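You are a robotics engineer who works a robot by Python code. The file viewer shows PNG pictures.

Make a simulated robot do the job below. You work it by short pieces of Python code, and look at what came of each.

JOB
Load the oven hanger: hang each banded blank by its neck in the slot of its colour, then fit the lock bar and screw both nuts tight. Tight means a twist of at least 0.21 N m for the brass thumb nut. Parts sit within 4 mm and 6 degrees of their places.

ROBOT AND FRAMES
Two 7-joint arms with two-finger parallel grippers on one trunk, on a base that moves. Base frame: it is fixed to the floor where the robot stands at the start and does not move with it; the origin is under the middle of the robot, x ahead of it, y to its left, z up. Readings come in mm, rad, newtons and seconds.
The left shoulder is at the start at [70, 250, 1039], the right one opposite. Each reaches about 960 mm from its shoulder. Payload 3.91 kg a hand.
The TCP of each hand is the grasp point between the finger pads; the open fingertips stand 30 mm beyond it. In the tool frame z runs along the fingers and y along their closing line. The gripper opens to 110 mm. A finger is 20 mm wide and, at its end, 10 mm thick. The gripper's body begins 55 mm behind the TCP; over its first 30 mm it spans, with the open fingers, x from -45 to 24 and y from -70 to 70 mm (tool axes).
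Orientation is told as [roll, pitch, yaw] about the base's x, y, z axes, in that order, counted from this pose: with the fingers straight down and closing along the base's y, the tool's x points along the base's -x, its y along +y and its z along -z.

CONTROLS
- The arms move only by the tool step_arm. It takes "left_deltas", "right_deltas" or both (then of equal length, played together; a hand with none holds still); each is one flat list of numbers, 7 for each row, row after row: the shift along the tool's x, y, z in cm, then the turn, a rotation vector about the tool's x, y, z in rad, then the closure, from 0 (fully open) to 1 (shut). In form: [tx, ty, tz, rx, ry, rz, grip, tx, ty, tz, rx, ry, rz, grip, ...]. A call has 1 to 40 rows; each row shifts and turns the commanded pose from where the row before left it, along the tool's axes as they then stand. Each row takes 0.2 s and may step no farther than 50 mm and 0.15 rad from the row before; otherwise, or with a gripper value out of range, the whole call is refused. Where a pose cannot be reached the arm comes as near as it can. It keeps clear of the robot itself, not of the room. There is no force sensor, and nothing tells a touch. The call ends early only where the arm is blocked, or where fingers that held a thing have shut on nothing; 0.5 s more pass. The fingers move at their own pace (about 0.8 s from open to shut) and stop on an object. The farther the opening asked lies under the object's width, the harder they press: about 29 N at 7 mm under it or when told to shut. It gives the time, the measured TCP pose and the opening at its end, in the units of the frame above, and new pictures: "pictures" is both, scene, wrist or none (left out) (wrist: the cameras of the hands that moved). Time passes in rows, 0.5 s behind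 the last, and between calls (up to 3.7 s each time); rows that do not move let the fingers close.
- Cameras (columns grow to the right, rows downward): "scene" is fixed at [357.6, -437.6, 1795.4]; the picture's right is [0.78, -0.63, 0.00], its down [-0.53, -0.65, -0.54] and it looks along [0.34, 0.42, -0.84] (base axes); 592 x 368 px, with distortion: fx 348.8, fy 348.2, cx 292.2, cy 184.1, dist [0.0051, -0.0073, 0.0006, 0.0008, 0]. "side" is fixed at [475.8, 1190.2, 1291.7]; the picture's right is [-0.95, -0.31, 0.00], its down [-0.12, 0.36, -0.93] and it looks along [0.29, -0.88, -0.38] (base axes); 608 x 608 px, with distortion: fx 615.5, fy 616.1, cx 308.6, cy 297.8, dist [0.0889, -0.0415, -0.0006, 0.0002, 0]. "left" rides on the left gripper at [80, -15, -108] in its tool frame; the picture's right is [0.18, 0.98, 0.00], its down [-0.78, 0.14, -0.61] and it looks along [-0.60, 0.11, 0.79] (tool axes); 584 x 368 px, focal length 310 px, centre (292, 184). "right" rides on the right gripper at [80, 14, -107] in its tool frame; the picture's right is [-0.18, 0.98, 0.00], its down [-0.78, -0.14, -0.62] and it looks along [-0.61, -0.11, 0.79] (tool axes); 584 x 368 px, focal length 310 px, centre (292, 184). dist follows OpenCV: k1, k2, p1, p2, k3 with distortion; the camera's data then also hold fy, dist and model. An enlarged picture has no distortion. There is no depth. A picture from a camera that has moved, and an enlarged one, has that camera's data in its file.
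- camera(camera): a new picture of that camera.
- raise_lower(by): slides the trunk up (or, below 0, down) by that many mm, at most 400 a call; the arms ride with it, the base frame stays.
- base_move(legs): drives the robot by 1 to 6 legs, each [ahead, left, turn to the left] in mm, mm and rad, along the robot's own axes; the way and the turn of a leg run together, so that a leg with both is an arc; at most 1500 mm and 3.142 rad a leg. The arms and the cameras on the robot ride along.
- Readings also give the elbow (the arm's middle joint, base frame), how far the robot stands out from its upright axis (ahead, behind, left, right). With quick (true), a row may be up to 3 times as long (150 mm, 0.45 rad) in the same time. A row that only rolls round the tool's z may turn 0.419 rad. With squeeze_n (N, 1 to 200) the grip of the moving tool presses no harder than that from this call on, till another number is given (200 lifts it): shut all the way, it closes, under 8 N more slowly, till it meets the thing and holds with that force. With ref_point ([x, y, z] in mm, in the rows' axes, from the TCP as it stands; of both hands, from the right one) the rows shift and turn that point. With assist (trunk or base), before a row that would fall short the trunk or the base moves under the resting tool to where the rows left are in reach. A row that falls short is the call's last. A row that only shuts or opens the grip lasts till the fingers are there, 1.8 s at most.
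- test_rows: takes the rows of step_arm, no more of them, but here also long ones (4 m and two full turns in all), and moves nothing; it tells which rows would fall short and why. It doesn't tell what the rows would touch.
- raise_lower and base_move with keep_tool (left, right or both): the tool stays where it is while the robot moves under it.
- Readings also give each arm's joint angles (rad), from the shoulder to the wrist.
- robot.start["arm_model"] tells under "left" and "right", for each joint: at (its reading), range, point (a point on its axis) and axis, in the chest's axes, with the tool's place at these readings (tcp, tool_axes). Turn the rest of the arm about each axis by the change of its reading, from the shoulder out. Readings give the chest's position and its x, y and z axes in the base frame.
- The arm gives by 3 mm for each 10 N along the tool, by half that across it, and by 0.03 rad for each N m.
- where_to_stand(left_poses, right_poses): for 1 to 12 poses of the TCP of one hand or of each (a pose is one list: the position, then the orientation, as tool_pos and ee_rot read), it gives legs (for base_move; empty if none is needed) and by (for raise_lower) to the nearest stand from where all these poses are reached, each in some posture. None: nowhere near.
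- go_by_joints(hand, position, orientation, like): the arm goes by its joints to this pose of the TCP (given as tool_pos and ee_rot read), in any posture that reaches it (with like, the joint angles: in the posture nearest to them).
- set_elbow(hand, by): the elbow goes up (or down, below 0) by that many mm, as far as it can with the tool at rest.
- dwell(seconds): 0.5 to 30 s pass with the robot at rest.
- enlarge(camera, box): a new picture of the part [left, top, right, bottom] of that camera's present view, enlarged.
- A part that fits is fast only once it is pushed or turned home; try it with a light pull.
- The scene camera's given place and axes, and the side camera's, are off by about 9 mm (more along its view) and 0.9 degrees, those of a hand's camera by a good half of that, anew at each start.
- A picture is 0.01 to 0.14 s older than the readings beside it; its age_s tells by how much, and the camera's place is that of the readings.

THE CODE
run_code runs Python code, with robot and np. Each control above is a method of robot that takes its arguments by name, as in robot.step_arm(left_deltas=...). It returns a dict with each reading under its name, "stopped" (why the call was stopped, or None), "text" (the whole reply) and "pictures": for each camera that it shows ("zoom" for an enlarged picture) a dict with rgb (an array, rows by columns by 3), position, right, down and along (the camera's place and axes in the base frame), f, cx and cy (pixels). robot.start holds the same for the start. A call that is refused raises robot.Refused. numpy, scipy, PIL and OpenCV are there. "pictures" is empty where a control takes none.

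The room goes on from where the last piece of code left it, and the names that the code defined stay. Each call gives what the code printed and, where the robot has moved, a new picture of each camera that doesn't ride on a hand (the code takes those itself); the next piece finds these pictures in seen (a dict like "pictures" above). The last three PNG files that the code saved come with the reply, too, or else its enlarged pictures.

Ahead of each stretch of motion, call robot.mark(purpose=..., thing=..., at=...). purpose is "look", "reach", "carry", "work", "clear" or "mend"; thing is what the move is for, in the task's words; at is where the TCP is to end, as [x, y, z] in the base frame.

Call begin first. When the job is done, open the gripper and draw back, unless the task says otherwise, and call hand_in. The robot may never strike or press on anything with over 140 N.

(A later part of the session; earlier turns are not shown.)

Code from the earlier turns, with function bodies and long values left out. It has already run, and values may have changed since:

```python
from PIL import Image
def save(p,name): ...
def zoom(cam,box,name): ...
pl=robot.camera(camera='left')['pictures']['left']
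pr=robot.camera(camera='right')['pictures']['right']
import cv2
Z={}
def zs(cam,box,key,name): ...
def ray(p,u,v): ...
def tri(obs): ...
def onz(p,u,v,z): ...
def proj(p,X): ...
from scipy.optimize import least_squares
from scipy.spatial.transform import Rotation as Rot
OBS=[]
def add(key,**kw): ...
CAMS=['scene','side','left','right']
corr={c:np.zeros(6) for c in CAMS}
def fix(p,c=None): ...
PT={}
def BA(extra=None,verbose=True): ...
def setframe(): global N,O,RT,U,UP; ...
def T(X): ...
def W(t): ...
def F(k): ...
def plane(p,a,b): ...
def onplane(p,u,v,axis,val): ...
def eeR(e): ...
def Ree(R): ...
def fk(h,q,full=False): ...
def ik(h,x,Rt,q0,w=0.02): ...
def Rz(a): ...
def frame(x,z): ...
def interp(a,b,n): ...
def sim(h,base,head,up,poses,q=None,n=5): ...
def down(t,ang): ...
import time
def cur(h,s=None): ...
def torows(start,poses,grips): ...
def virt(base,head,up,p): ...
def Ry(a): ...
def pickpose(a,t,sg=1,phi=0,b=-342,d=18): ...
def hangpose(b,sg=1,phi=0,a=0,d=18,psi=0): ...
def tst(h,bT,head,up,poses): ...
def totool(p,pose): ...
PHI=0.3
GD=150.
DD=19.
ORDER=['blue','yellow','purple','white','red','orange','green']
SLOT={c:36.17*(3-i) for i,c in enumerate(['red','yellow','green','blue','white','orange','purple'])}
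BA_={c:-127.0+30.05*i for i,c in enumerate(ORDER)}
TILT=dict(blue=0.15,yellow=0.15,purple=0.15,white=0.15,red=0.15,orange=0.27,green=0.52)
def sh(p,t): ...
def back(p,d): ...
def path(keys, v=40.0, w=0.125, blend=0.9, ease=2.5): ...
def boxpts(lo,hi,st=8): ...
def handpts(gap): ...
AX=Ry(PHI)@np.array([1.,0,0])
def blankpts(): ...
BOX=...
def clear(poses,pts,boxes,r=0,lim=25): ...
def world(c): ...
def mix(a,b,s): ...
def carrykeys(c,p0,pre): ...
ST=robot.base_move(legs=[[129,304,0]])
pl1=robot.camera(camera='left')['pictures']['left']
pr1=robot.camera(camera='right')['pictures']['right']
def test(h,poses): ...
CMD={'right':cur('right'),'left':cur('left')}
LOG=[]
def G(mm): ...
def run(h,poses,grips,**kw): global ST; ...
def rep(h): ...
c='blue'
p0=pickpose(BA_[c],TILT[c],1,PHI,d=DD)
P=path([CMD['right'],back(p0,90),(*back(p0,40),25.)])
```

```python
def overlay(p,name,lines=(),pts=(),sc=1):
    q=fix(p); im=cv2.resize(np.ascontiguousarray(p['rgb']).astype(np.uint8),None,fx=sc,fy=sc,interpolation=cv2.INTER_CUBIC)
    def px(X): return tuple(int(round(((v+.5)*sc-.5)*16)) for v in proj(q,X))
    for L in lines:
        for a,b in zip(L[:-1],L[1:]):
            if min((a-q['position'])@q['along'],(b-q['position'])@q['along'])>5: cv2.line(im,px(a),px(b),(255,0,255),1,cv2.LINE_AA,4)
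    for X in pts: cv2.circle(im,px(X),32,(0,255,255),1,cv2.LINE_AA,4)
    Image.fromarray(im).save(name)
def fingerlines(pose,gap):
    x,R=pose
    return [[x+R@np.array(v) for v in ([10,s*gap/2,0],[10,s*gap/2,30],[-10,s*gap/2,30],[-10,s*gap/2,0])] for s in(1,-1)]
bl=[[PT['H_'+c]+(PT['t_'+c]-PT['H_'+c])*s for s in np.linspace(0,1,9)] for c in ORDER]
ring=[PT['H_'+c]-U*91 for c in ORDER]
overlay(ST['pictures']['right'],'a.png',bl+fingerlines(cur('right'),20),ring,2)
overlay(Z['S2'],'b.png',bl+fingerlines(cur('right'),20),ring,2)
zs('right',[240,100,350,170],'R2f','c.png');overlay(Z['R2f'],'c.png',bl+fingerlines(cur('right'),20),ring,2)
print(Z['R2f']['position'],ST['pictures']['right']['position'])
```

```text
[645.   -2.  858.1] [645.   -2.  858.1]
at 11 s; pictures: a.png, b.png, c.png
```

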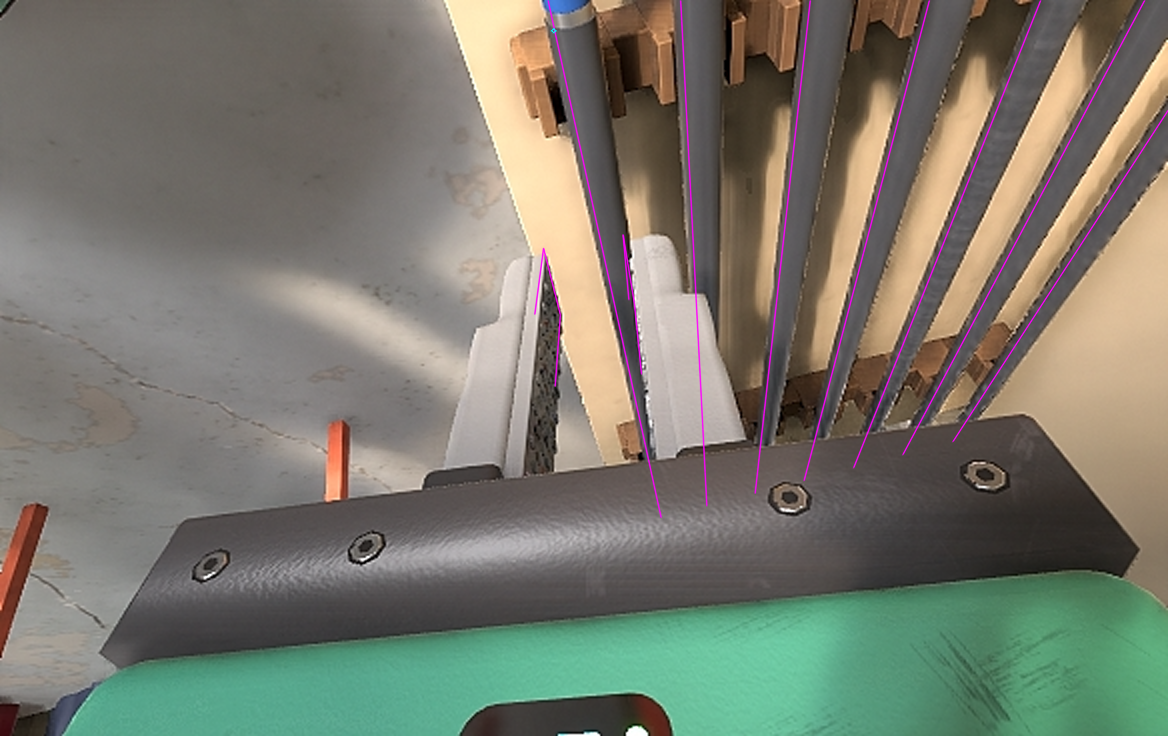

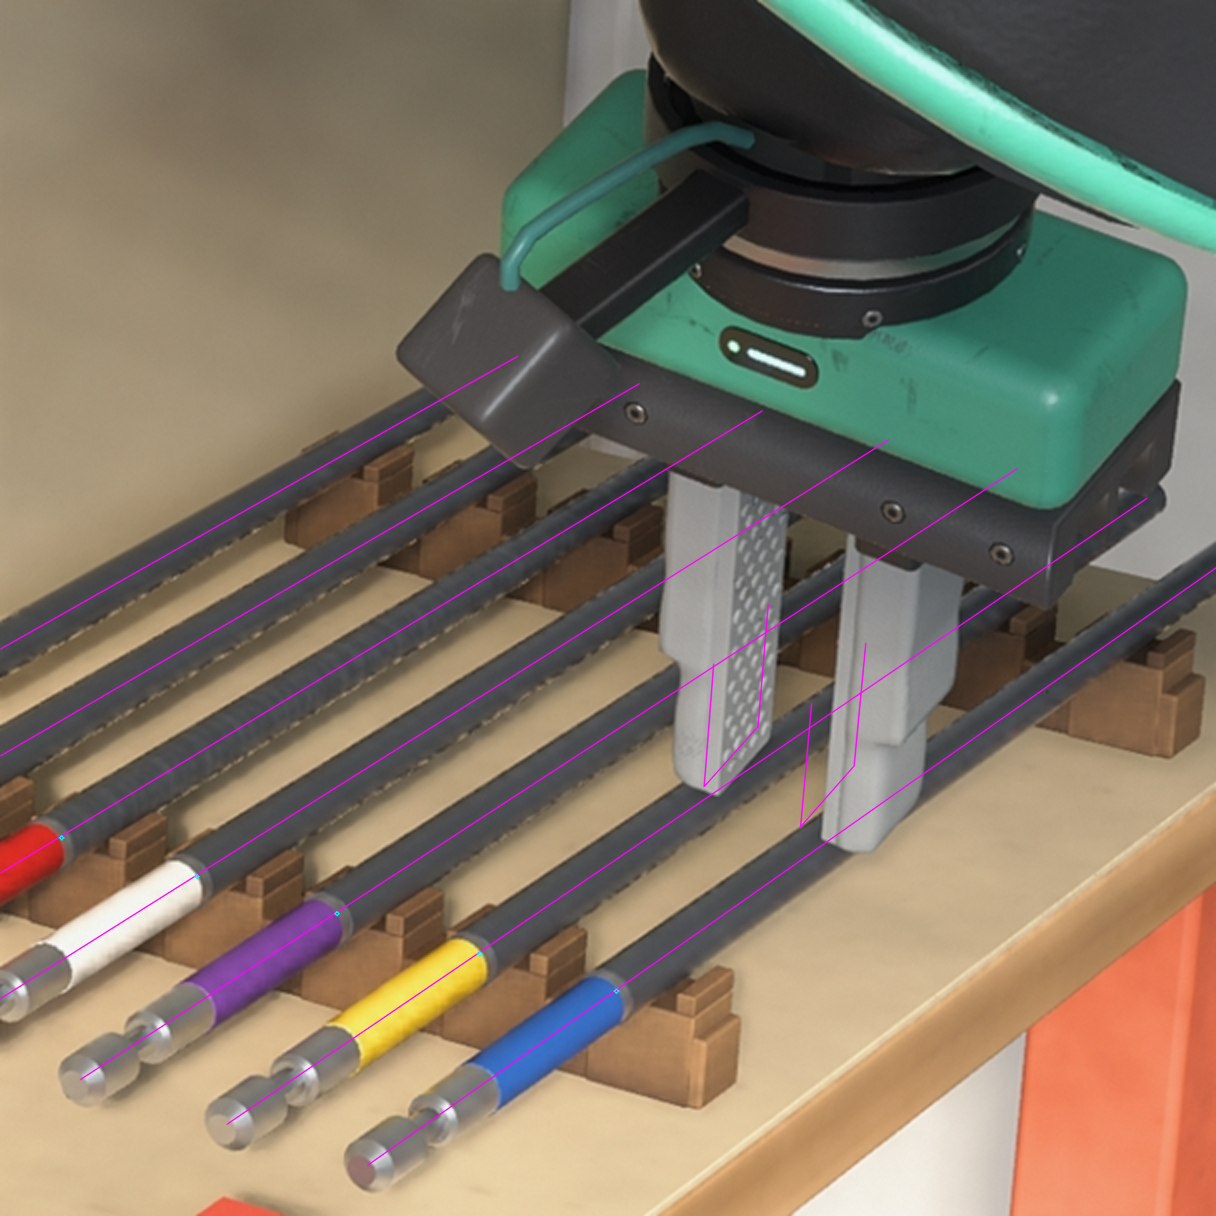

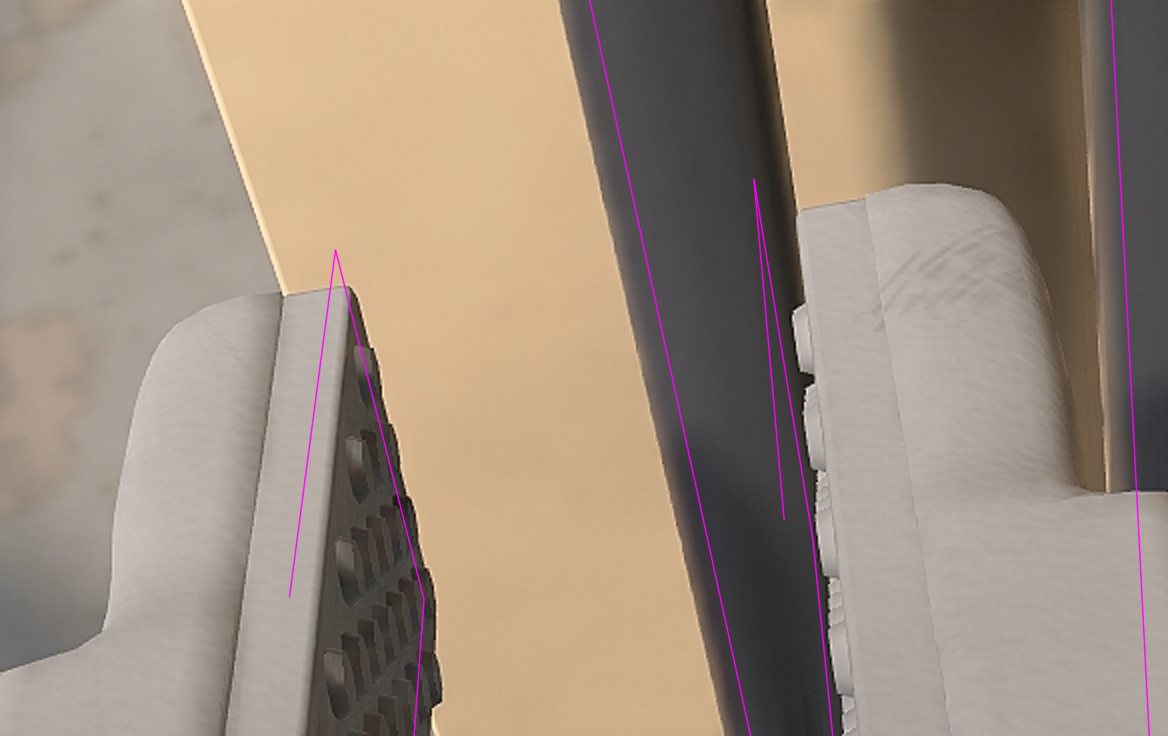

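```python
from scipy.ndimage import map_coordinates
from scipy.sparse import lil_matrix
MP={'right':np.array([80,14,-107.]),'left':np.array([80,-15,-108.])}
def camR(p):
    return Rot.from_matrix(np.array([p['right'],p['down'],p['along']],float).T).as_matrix()
MR={'right':Rot.from_matrix([cur('right',robot.start)[1].T@camR(pr),cur('right')[1].T@camR(ST['pictures']['right'])]).mean().as_matrix(),
    'left':Rot.from_matrix([cur('left',robot.start)[1].T@camR(pl),cur('left')[1].T@camR(pl1)]).mean().as_matrix()}
def campose(p):
    h=p['cam'];R=camR(p)@MR[h].T;return np.array(p['position'])-R@MP[h],R
STOP={'r0':campose(pr),'l0':campose(pl),'r1':campose(pr1),'l1':campose(pl1),'r2':campose(ST['pictures']['right'])}
Z['R2']=ST['pictures']['right']
for k in Z:
    if Z[k]['cam'] in('left','right'): Z[k]['stop']=k[0].lower()+k[1]
TOBS=[];LOBS=[]
def addt(key,stop,gap,sc=1,**kw):
    for n,(u,v) in kw.items(): TOBS.append((n,key,stop,gap,u/sc,v/sc))
addt('R2','r2',20,2,s2m=(210,565),s1m=(366,547),s1p=(789,498),s2p=(985,476))
addt('S2','r2',20,2,s1p=(635,412),s1m=(892,511),s2m=(1001,553),fpp=(719,793),fpm=(823,836),fmp=(768,738))
addt('R2f','r2',20,2,fpm=(347,287),fpp=(799,210))
addt('R0f1','r0',110,fpm=(279,152),fmm=(347,294));addt('R0f2','r0',110,fpp=(190,94),fmp=(182,266))
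TP=np.array([24.5,27,45,-63,9.5,0.4,29.7])
def toolpt(n,gap,tp=None):
    tp=TP if tp is None else tp; sg={'p':1,'m':-1}
    if n[0]=='s': return np.array([tp[0],sg[n[2]]*tp[int(n[1])],tp[3]])
    return np.array([sg[n[1]]*tp[4],sg[n[2]]*(gap/2+tp[5]),tp[6]])
def rodcentre(q,X,D,win=13,wr=(8,14)):
    a=proj(q,X);b=proj(q,X+D);t=(b-a)/np.linalg.norm(b-a);nn=np.array([-t[1],t[0]])
    e=np.cross(D,X-q['position']);e/=np.linalg.norm(e);k=abs((proj(q,X+e)-a)@nn)
    s=np.arange(-win,win,.05);P=a+np.outer(s*k,nn);im=q['rgb'].astype(float)
    if P.min()<1 or P[:,0].max()>im.shape[1]-2 or P[:,1].max()>im.shape[0]-2: return None
    C=np.array([map_coordinates(im[:,:,j],[P[:,1]-.5,P[:,0]-.5],order=1) for j in range(3)]).T
    m=((C[:,0]-C[:,2])<0.17*C[:,0]+5)
    d=np.diff(np.r_[0,m,0].astype(int));best=None
    for i,j in zip(np.where(d==1)[0],np.where(d==-1)[0]):
        if i>0 and j<len(s) and wr[0]<s[j]-s[i]<wr[1]: best=((s[i]+s[j-1])/2,s[j]-s[i])
    return None if best is None else (a+best[0]*k*nn,best[0],best[1])
q=F('R2')
for c in ORDER:
    o=[]
    for s in (135,150,170,190,220,250,280):
        r=rodcentre(q,PT['H_'+c]-U*s,U)
        if r and r[0][1]<190 and not(235<r[0][0]<372 and r[0][1]>112): LOBS.append((c,'R2',*r[0]));o.append((s,round(r[1],1),round(r[2],1)))
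    print(c,np.array(o).tolist())
SD={};B0=np.zeros(3)
def rv(v): return cv2.Rodrigues(np.asarray(v,float))[0]
def stoppose(s,d,b0):
    x,R=STOP[s]; x=x+d[:3];R=rv(d[3:])@R
    if s in('r0','l0'): Q=rv([0,0,b0[2]]);x=Q@x+[b0[0],b0[1],0];R=Q@R
    return x,R
def campose2(p,c,sp_):
    if p['cam'] in MP: x,R=sp_; o=x+R@MP[p['cam']];Rm=R@MR[p['cam']]
    else: o=np.array(p['position']);Rm=FR[p['cam']]
    return o+Rm@c[:3],Rm@rv(c[3:])
FR={'side':camR(Z['S2']),'scene':camR(Z['C0a'])}
def F(k):
    p=Z[k]
    if p['cam'] in MP and p.get('stop') in SD:
        o,R=campose2(p,corr[p['cam']],stoppose(p['stop'],SD[p['stop']],B0));q=dict(p);q['position']=o;q['right'],q['down'],q['along']=R.T;return q
    return fix(p)
def BA2(show=3.):
    global TP,B0
    names=sorted({o[0] for o in OBS if len({x[1] for x in OBS if x[0]==o[0]})>1});idx={n:i for i,n in enumerate(names)}
    X0=[PT[n] if n in PT else tri([(F(k),u,v) for m,k,u,v in OBS if m==n])[0] for n in names]
    ob=[o for o in OBS if o[0] in idx];ss=list(STOP);keys={o[1] for o in ob+TOBS+LOBS}
    n0=34;n1=n0+6*len(ss)
    def res(x):
        cs={c:x[6*i:6*i+6] for i,c in enumerate(CAMS)};tp=x[24:31];b0=x[31:34]
        D=x[n0:n1].reshape(-1,6);P=x[n1:].reshape(-1,3)
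        S={s:stoppose(s,D[i],b0) for i,s in enumerate(ss)}
        C={k:campose2(Z[k],cs[Z[k]['cam']],S.get(Z[k].get('stop'))) for k in keys}
        def pj(k,X):
            d=(X-C[k][0])@C[k][1];p=Z[k];return np.array([p['cx']+p['f']*d[0]/d[2],p['cy']+p['f']*d[1]/d[2]]),np.hypot(.8,.15*p['f']/d[2])
        r=[]
        for n,k,u,v in ob: a,s=pj(k,P[idx[n]]);r+=[(a[0]-u)/s,(a[1]-v)/s]
        for n,k,st,g,u,v in TOBS: a,s=pj(k,S[st][0]+S[st][1]@toolpt(n,g,tp));r+=[(a[0]-u)/s,(a[1]-v)/s]
        for c,k,u,v in LOBS:
            A,B=P[idx['H_'+c]],P[idx['t_'+c]];a,s=pj(k,A+.35*(B-A));b,_=pj(k,A+.8*(B-A));t=(b-a)/np.hypot(*(b-a));r.append(((u-a[0])*t[1]-(v-a[1])*t[0])/s)
        for c in CAMS: r+=list(cs[c]/((1 if c in FR else .55)*np.array([5,5,8,.009,.009,.009])))
        r+=list((D/[1,1,1,.002,.002,.002]).ravel())+list(b0/[2,2,.002])+list((tp-[24.5,27,45,-63,9.5,.4,29.7])/[.6,9,9,9,.5,.5,.5])
        for grp in (['H_'+c for c in ORDER]+['t_'+c for c in ORDER],['e0','e1']+['h%d'%i for i in range(1,8)],['sLb','sRb','cBL','cBR'],['sLt','sRt']):
            z=P[[idx[n] for n in grp],2];r+=list((z-z.mean())/.25)
        return np.array(r)
    x0=np.concatenate([np.concatenate([corr[c] for c in CAMS]),TP,B0,np.ravel([SD.get(s,np.zeros(6)) for s in ss]),np.ravel(X0)])
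    s=least_squares(res,x0,loss='soft_l1',x_scale='jac',max_nfev=25)
    for i,c in enumerate(CAMS): corr[c]=s.x[6*i:6*i+6];print(c,corr[c][:3],np.degrees(corr[c][3:]))
    TP=s.x[24:31];B0=s.x[31:34];print('TP',TP,'B0',B0*[1,1,1000])
    for i,k in enumerate(ss): SD[k]=s.x[n0+6*i:n0+6*i+6];print(k,RT.T@SD[k][:3],1000*RT.T@SD[k][3:])
    for n,i in idx.items(): PT[n]=s.x[n1+3*i:n1+3*i+3]
    for j,o in enumerate(ob+TOBS):
        if np.hypot(*s.fun[2*j:2*j+2])>show: print('big',o,s.fun[2*j:2*j+2])
    setframe();print('O',O,np.degrees(np.arctan2(N[1],N[0])),'cost',s.cost)
t0=time.time();BA2();print(time.time()-t0)
for n in ['H_'+c for c in ORDER]+['t_blue','t_green','sLb','sRb','h4']: print(n,T(PT[n]))
print(T(CMD['right'][0]),T(stoppose('r2',SD['r2'],B0)[0]))
```

```text
blue [[135.0, 3.8, 9.2]]
yellow [[135.0, 3.7, 10.1], [150.0, 3.5, 9.9]]
purple [[135.0, 4.2, 9.4], [150.0, 4.3, 9.6], [170.0, 4.1, 9.3], [190.0, 3.9, 9.0], [220.0, 3.8, 9.9], [250.0, 3.9, 9.4]]
white [[135.0, 4.6, 9.9], [150.0, 4.5, 9.4], [170.0, 4.3, 8.9], [190.0, 4.1, 8.8], [220.0, 3.9, 8.5], [250.0, 3.8, 8.4]]
red [[135.0, 4.2, 9.9], [150.0, 4.4, 9.1], [170.0, 4.1, 8.8], [190.0, 4.0, 8.5], [220.0, 3.8, 8.3], [280.0, 3.6, 8.1]]
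orange [[150.0, 3.9, 9.0], [170.0, 3.8, 8.8], [190.0, 3.6, 8.5], [220.0, 3.3, 8.2]]
green [[190.0, 3.9, 8.3], [220.0, 3.6, 8.2]]
scene [ 2.41 -3.27 14.98] [-0.4   0.18  0.17]
side [ 4.51 -1.52 -0.02] [-0.07 -0.33  0.29]
left [ 0.27  1.14 -2.18] [0.   0.17 0.04]
right [-1.63  0.51 -2.67] [-0.7  -0.19  0.08]
TP [ 23.48  25.19  45.94 -64.26   9.68   0.89  29.75] B0 [ 1.01  0.14 -0.  ]
r0 [ 0.18  0.05 -1.69] [-0.68  0.02 -0.4 ]
l0 [0.02 0.05 0.17] [0.31 0.26 0.15]
r1 [ 0.25 -0.34  1.49] [-0.51 -0.01 -0.64]
l1 [-0.  0. -0.] [-0.  0.  0.]
r2 [-0.52  0.2  -0.16] [-0.47 -1.54  0.01]
O [843.07 159.44   0.  ] -18.93615183377612 cost 43.93735688628415
3.6353511810302734
H_blue [-125.06 -191.21  725.17]
H_yellow [ -96.95 -191.68  725.07]
H_purple [ -66.63 -191.97  725.09]
H_white [ -36.67 -191.83  725.02]
H_red [  -6.68 -192.11  725.05]
H_orange [  23.87 -191.67  725.06]
H_green [  53.53 -191.45  725.03]
t_blue [-124.42 -575.1   724.96]
t_green [  54.15 -574.77  725.07]
sLb [   0.06  155.05 1101.49]
sRb [  -0.14 -155.5  1101.67]
h4 [-120.44    0.44  720.36]
[-136.85 -325.54  776.53] [-137.49 -324.8   778.11]
at 11 s; pictures: none, as the robot has not moved
```

```python
ZB=725.0;ZP=1101.6;HB=-191.7
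for k in BOX:
    if k!='wall': BOX[k]=(list(np.add(BOX[k][0],[0,0,3.7])),list(np.add(BOX[k][1],[0,0,3.7])))
def world(c):
    B=dict(BOX);k=ORDER.index(c)
    for d in ORDER[k+1:]: B[d]=([BA_[d]-5.5,-576,ZB-5.5],[BA_[d]+5.5,-192,ZB+5.5])
    for d in ORDER[:k]: B[d]=([-5.5,SLOT[d]-5.5,ZP-370],[5.5,SLOT[d]+5.5,ZP+14])
    return B
def updB():
    for c in ORDER: BA_[c]=.6*T(PT['H_'+c])[0]+.4*T(PT['t_'+c])[0]
updB()
def pick(c):
    t=TILT[c];R=frame([0,1,0],[np.sin(t),0,-np.cos(t)])@Ry(-PHI); return W([BA_[c],HB-GD,ZB])-R[:,2]*DD,R
def hang(c,a,dz=2.3):
    R=frame([0,0,1],[1,0,0])@Ry(-PHI); return W([a,SLOT[c],ZP+14.3+dz-GD])-R[:,2]*DD,R
CMD['right']=(CMD['right'][0]+RT@np.array([-.6,.7,1.6]),CMD['right'][1])
c='blue';p0=pick(c)
P=path([CMD['right'],(*back(p0,25),18.),(*p0,15.)],ease=1.5)
print(len(P))
run('right',P+[p0],[G(20)]*len(P)+[1.])
save(ST['pictures']['right'],'a.png')
zs('side',[370,260,470,360],'S3','b.png');overlay(Z['S3'],'b.png',fingerlines(CMD['right'],11),[],2)
```

```text
4
t 13.0 stopped None T [-128.91 -334.79  743.2 ] err [-1.39  1.3   0.25] rot err mrad [-1.34  2.84  0.64] gap 10.1 q [1.731, 1.011, -2.082, 2.016, -1.871, 1.461, -0.162] chest z 1036.2
  cam err [1.54 2.18 1.66]
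["right joints allow a turn about the tool's z of: [3.142, -2.793]"]
at 13 s; pictures: scene, side, a.png, b.png
```

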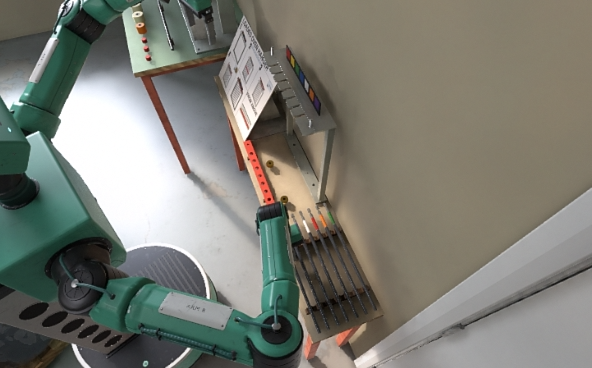

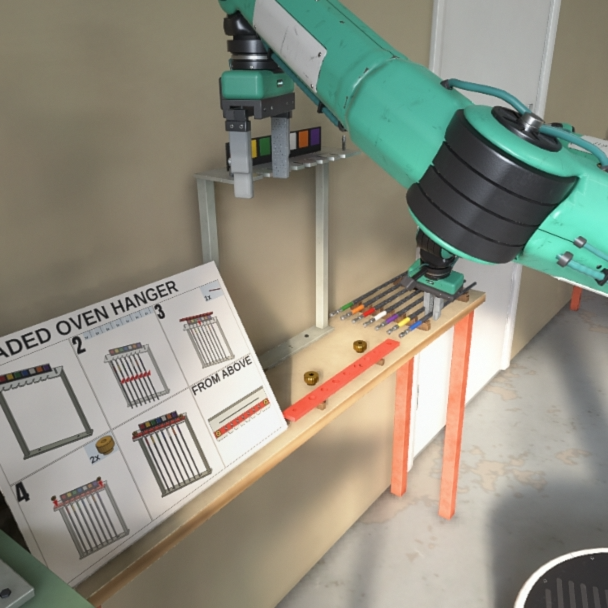

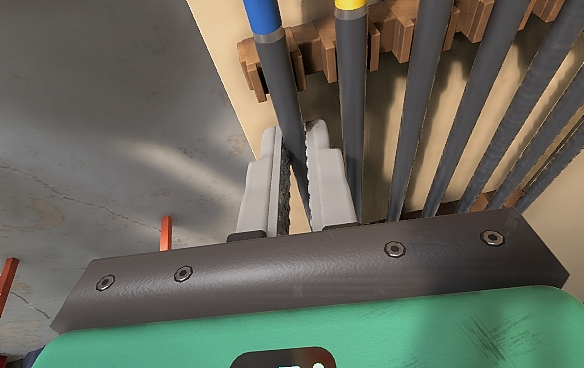

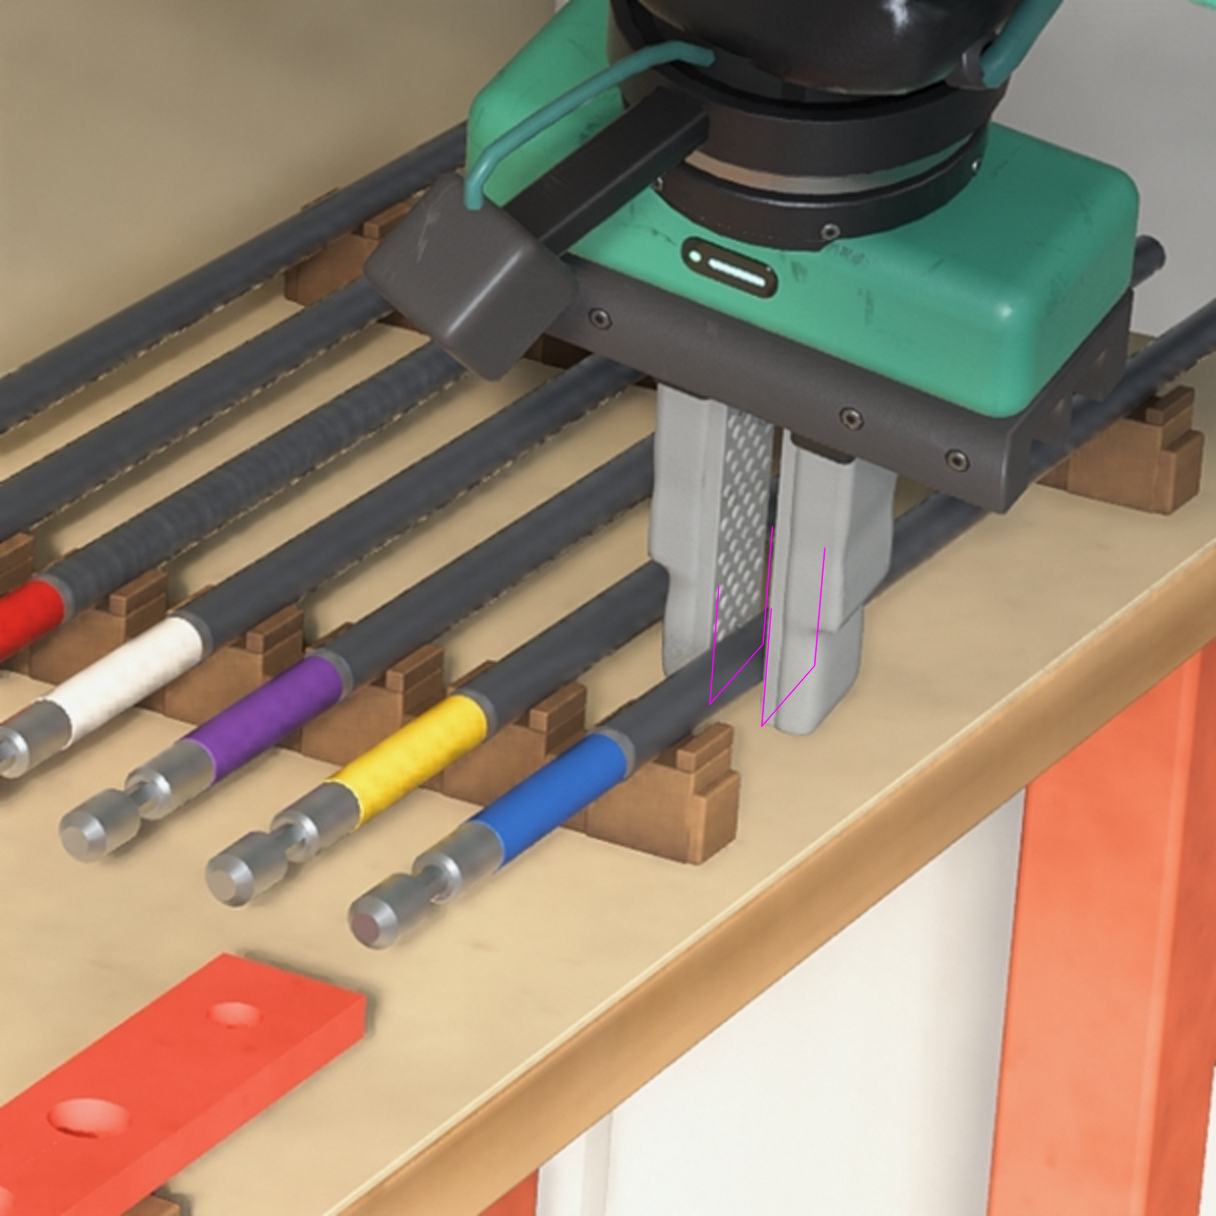

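```python
def newstop(name,h='right'):
    a=CMD[h];b=cur(h);c_=campose(ST['pictures'][h])
    STOP[name]=(.6*a[0]+.2*b[0]+.2*c_[0],Rot.from_matrix([a[1],b[1],c_[1]]).mean().as_matrix())
    k=name.upper();Z[k]=ST['pictures'][h];Z[k]['stop']=name
newstop('r3')
addt('S3','r3',10.1,2,s1p=(599,318),s1m=(851,418),s2m=(957,460),fpm=(767,722))
for n in('s1p','s1m','s2m','fpm'): print(n,2*proj(F('S3'),CMD['right'][0]+CMD['right'][1]@toolpt(n,10.1)))
pre=hang(c,-44)
P=path(carrykeys(c,CMD['right'],pre))
print(len(P),clear(P,handpts(11),world(c)),clear(P[3:],blankpts(),world(c),6),test('right',P))
robot.mark(purpose='carry',thing='blue banded blank',at=hang(c,0)[0].tolist())
run('right',P[:5],1.)
def blankline(pose): return [pose[0]+pose[1]@(np.array([0,0,DD])+AX*s) for s in np.linspace(GD-384,GD,9)]
overlay(ST['pictures']['right'],'a.png',[blankline(CMD['right'])])
zs('side',[370,220,510,360],'S4','b.png');overlay(Z['S4'],'b.png',[blankline(CMD['right'])],[],1)
```

```text
s1p [603.39 323.09]
s1m [853.05 423.28]
s2m [958.67 465.67]
fpm [763.79 724.28]
23 {'table': (10.7, 0), 'yellow': (6.1, 0)} {'plate': (7.5, 19)} every row is in reach
t 14.5 stopped None T [-141.51 -329.49  826.  ] err [-1.98  2.68 -1.45] rot err mrad [ 6.46 -1.68  0.24] gap 10.1 q [1.857, 1.127, -1.986, 2.157, -1.827, 1.503, -0.026] chest z 1037.6
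  cam err [-1.57  0.67  1.82]
["right joints allow a turn about the tool's z of: [2.967, -2.967]"]
at 14 s; pictures: scene, side, a.png, b.png
```

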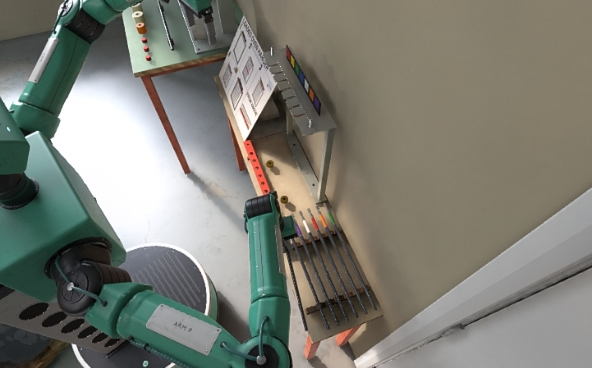

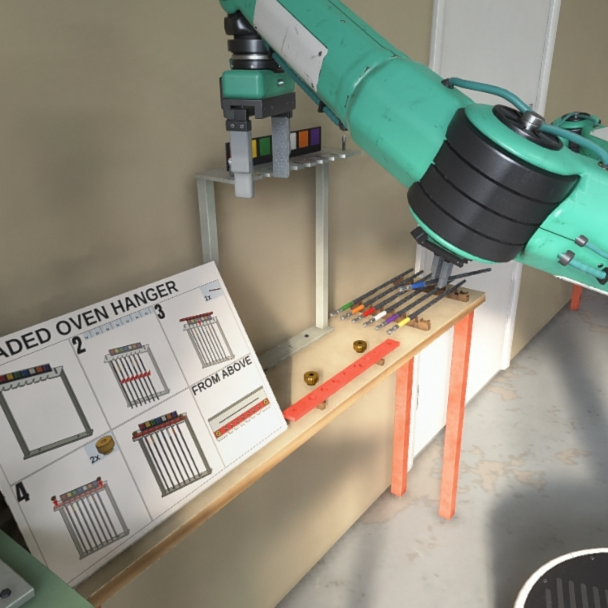

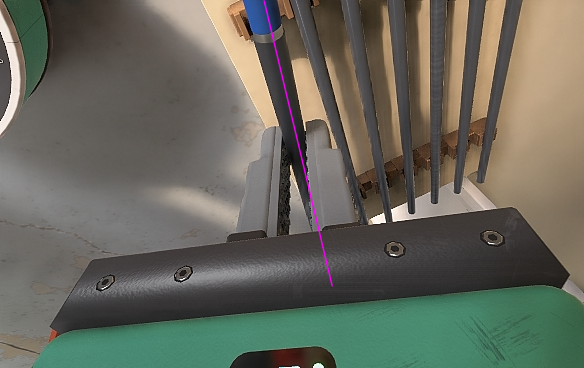

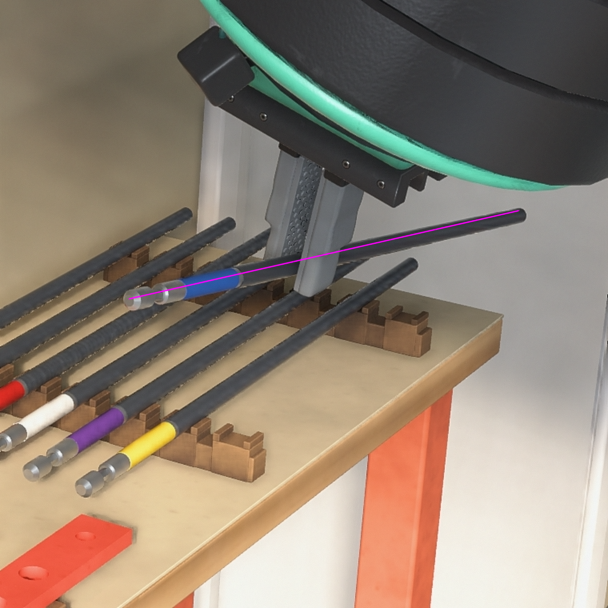

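```python
run('right',P[5:],1.)
newstop('r5')
def rawproj(cam,X):
    p=fix(dict(robot.start['pictures'][cam],cam=cam));d=np.array([(X-p['position'])@p[k] for k in('right','down','along')])
    K=np.array([[p['f'],0,p['cx']],[0,p['fy'],p['cy']],[0,0,1]])
    return cv2.projectPoints(d[None],np.zeros(3),np.zeros(3),K,p['dist'])[0].ravel()
def zat(cam,X,w,key,name):
    u,v=rawproj(cam,X);h=w if cam=='side' else w*.62
    return zs(cam,[int(u-w/2),int(v-h/2),int(u+w/2),int(v+h/2)],key,name)
def headpt(pose,s=0): return pose[0]+pose[1]@(np.array([0,0,DD])+AX*(GD-s))
hp=[headpt(CMD['right'],s) for s in (0,14.3,24.2,40.3,87.5)]
zat('side',hp[2],100,'S5','a.png');overlay(Z['S5'],'a.png',[],hp,2)
zat('scene',hp[2],70,'C5','b.png');overlay(Z['C5'],'b.png',[],hp,2)
overlay(ST['pictures']['right'],'c.png',[blankline(CMD['right'])])
```

```text
t 19.2 stopped None T [-62.41  -1.05 973.6 ] err [-0.26 -1.05 -0.21] rot err mrad [-4.18  3.78 -3.46] gap 10.1 q [1.906, 0.309, -1.967, 1.852, -2.548, 1.649, 1.97] chest z 1037.6
  cam err [-1.47 -1.63  2.14]
["right joints allow a turn about the tool's z of: [1.222, -5.411]"]
at 19 s; pictures: scene, side, a.png, b.png, c.png
```

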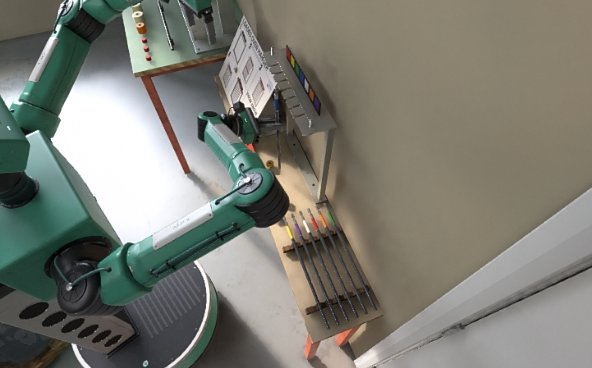

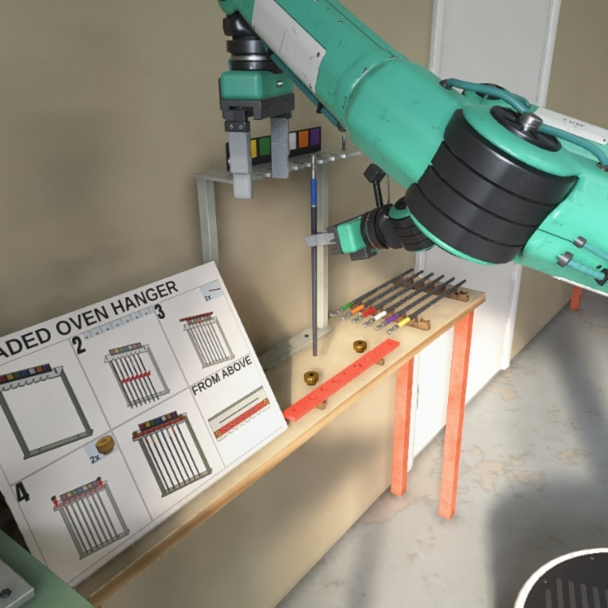

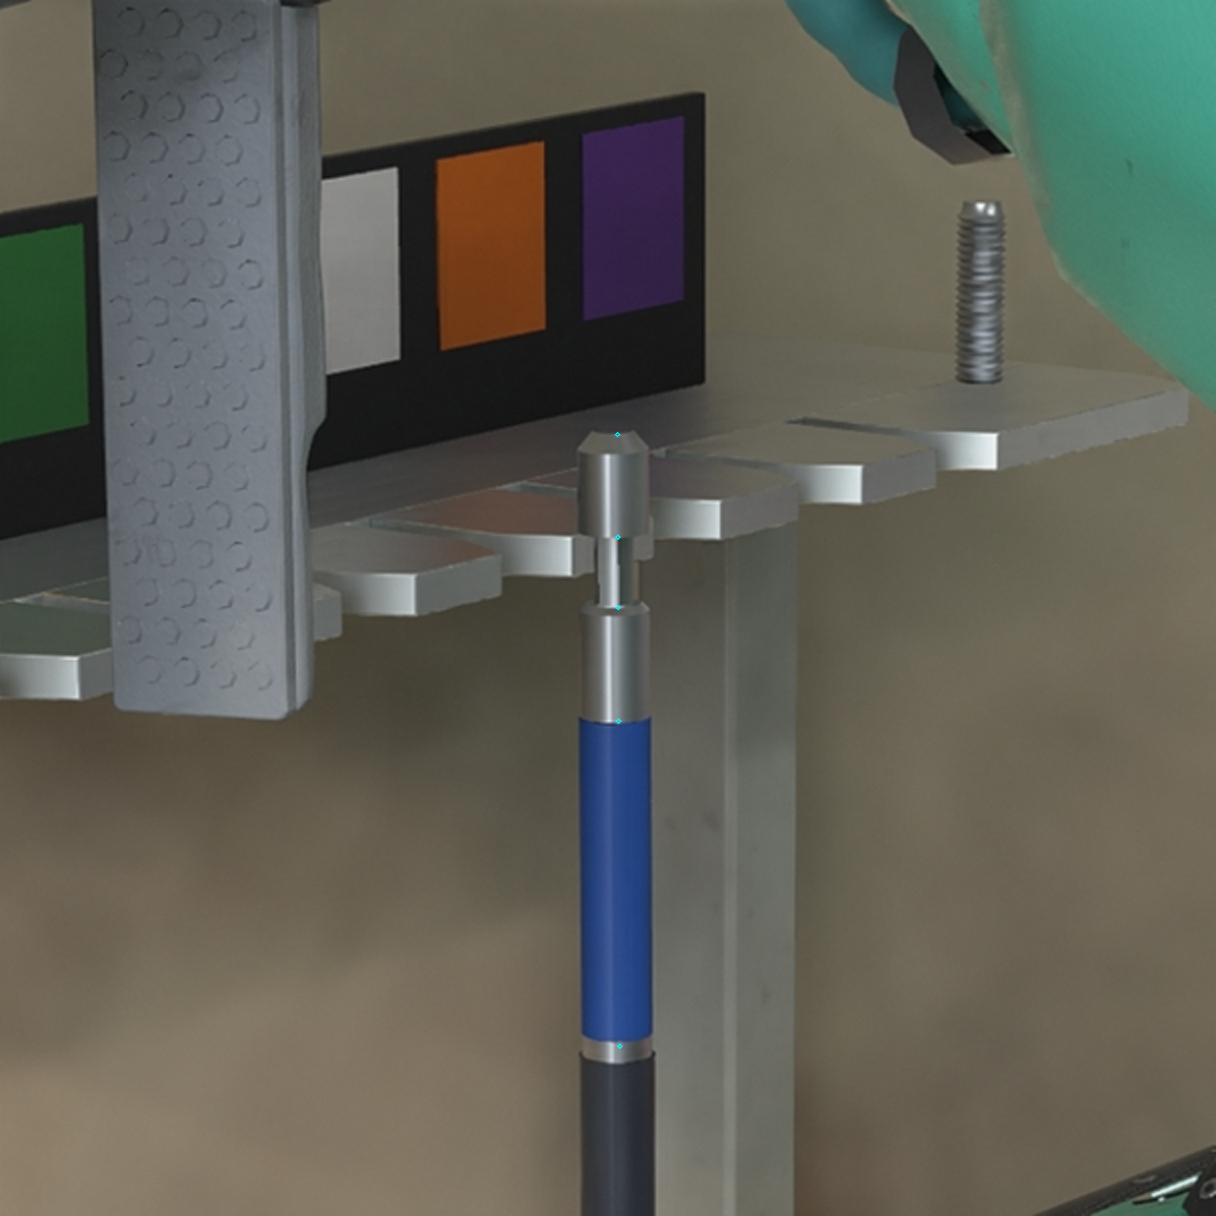

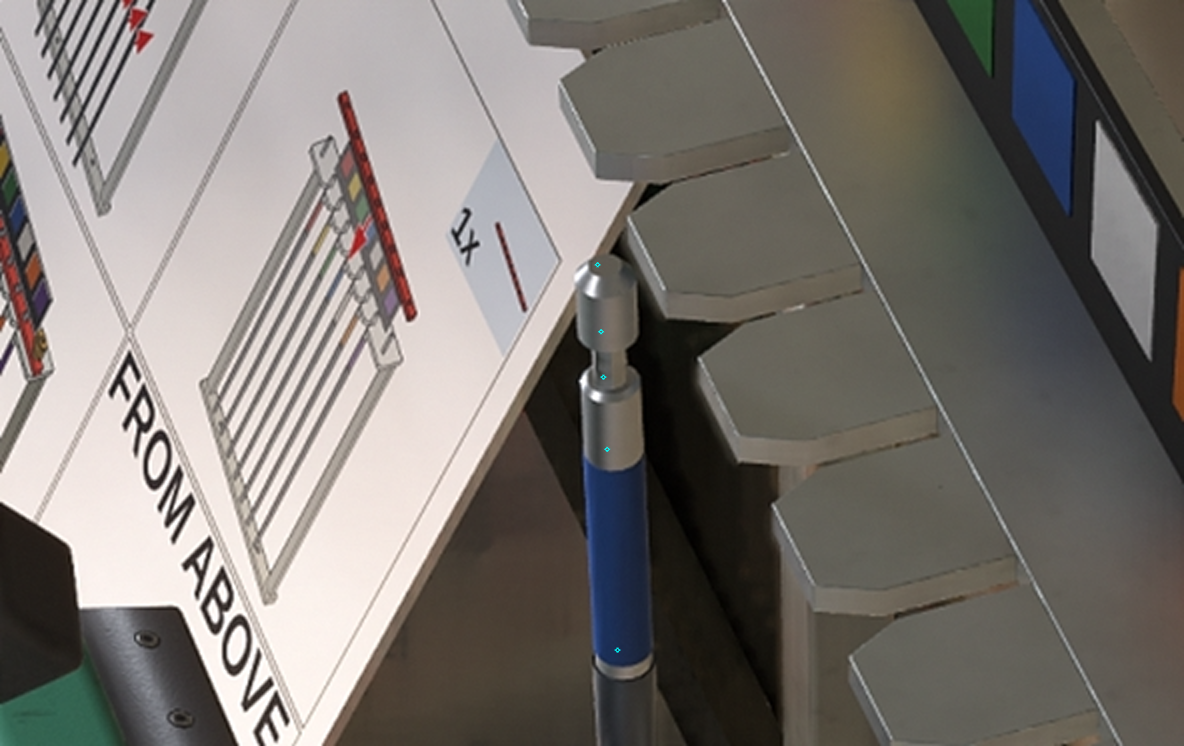

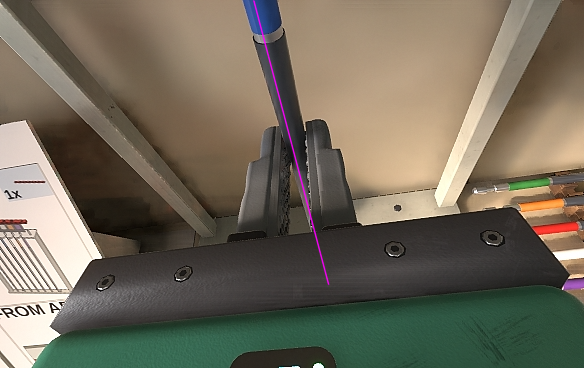

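```python
def tr2(ks,kc,a,b,sc=2):
    X,e=tri([(F(ks),a[0]/sc,a[1]/sc),(F(kc),b[0]/sc,b[1]/sc)]);return T(X),e
print('top',tr2('S5','C5',(613,435),(605,266)))
print('under',tr2('S5','C5',(613,533),(608,335)))
print('neck low',tr2('S5','C5',(615,603),(610,378)))
print('band low',tr2('S5','C5',(617,1036),(623,648)))
print('plate top',tr2('S5','C5',(415,574),(560,82)),tr2('S5','C5',(572,537),(628,217)),tr2('S5','C5',(720,502),(698,357)),tr2('S5','C5',(862,467),(773,505)),tr2('S5','C5',(997,434),(850,657)))
print('plate bot',onplane(F('S5'),720/2,539/2,0,-30.5),onplane(F('S5'),720/2,502/2,0,-30.5))
```

```text
top (array([ -42.81,   -0.68, 1117.82]), [0.0, 0.0])
under (array([ -42.8 ,   -1.09, 1103.85]), [0.3, 0.3])
neck low (array([ -42.94,   -1.01, 1094.17]), [0.1, 0.1])
band low (array([ -43.02,   -1.02, 1031.66]), [0.1, 0.1])
plate top (array([ -38.25,   46.52, 1109.2 ]), [6.5, 6.5]) (array([ -38.41,   11.46, 1109.13]), [6.6, 6.6]) (array([ -38.53,  -23.41, 1108.98]), [6.6, 6.6]) (array([ -38.43,  -58.95, 1108.89]), [6.5, 6.5]) (array([ -38.4 ,  -94.19, 1108.82]), [6.5, 6.5])
plate bot [ -30.5   -43.11 1095.84] [ -30.5   -43.1  1101.22]
at 19 s; pictures: none, as the robot has not moved
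```

```python
def insert(neck):
    # neck: measured table-frame place of the head's underside
    s=CMD['right'];d=np.array([0.6,SLOT[c],ZP+1.9])-neck
    k1=sh(s,[8,d[1],d[2]]);k2=sh(s,d);k3=sh(k2,[0,0,-1.7])
    P=path([s,(*k1,7.),(*k2,9.)],ease=1.0)+[k3]
    return P
P=insert(np.array([-42.85,-1.0,1103.85]));print(len(P),[T(headpt(p,14.3)).round(1).tolist() for p in P])
run('right',P,1.)
X=W([0,SLOT[c],ZP]);hp=[X+UP*(14-s) for s in (0,14,24,40,86.3)]
zat('side',X,100,'S6','a.png');overlay(Z['S6'],'a.png',[],hp,2)
zat('scene',X,70,'C6','b.png');overlay(Z['C6'],'b.png',[],hp,2)
```

```text
8 [[-41.5, 0.3, 1103.8], [-35.4, 1.0, 1103.6], [-27.6, 1.0, 1103.6], [-19.7, 1.0, 1103.6], [-11.8, 1.0, 1103.6], [-4.0, 1.0, 1103.6], [-0.6, 1.0, 1103.6], [-0.5, 1.0, 1101.8]]
t 21.1 stopped None T [-20.39   0.36 971.3 ] err [-1.69 -0.64 -0.46] rot err mrad [ 0.29 -1.2  -3.14] gap 10.1 q [1.881, 0.321, -1.976, 1.742, -2.583, 1.55, 1.92] chest z 1037.6
  cam err [-0.75 -1.32  1.39]
["right joints allow a turn about the tool's z of: [1.396, -5.236]"]
at 21 s; pictures: scene, side, a.png, b.png
```

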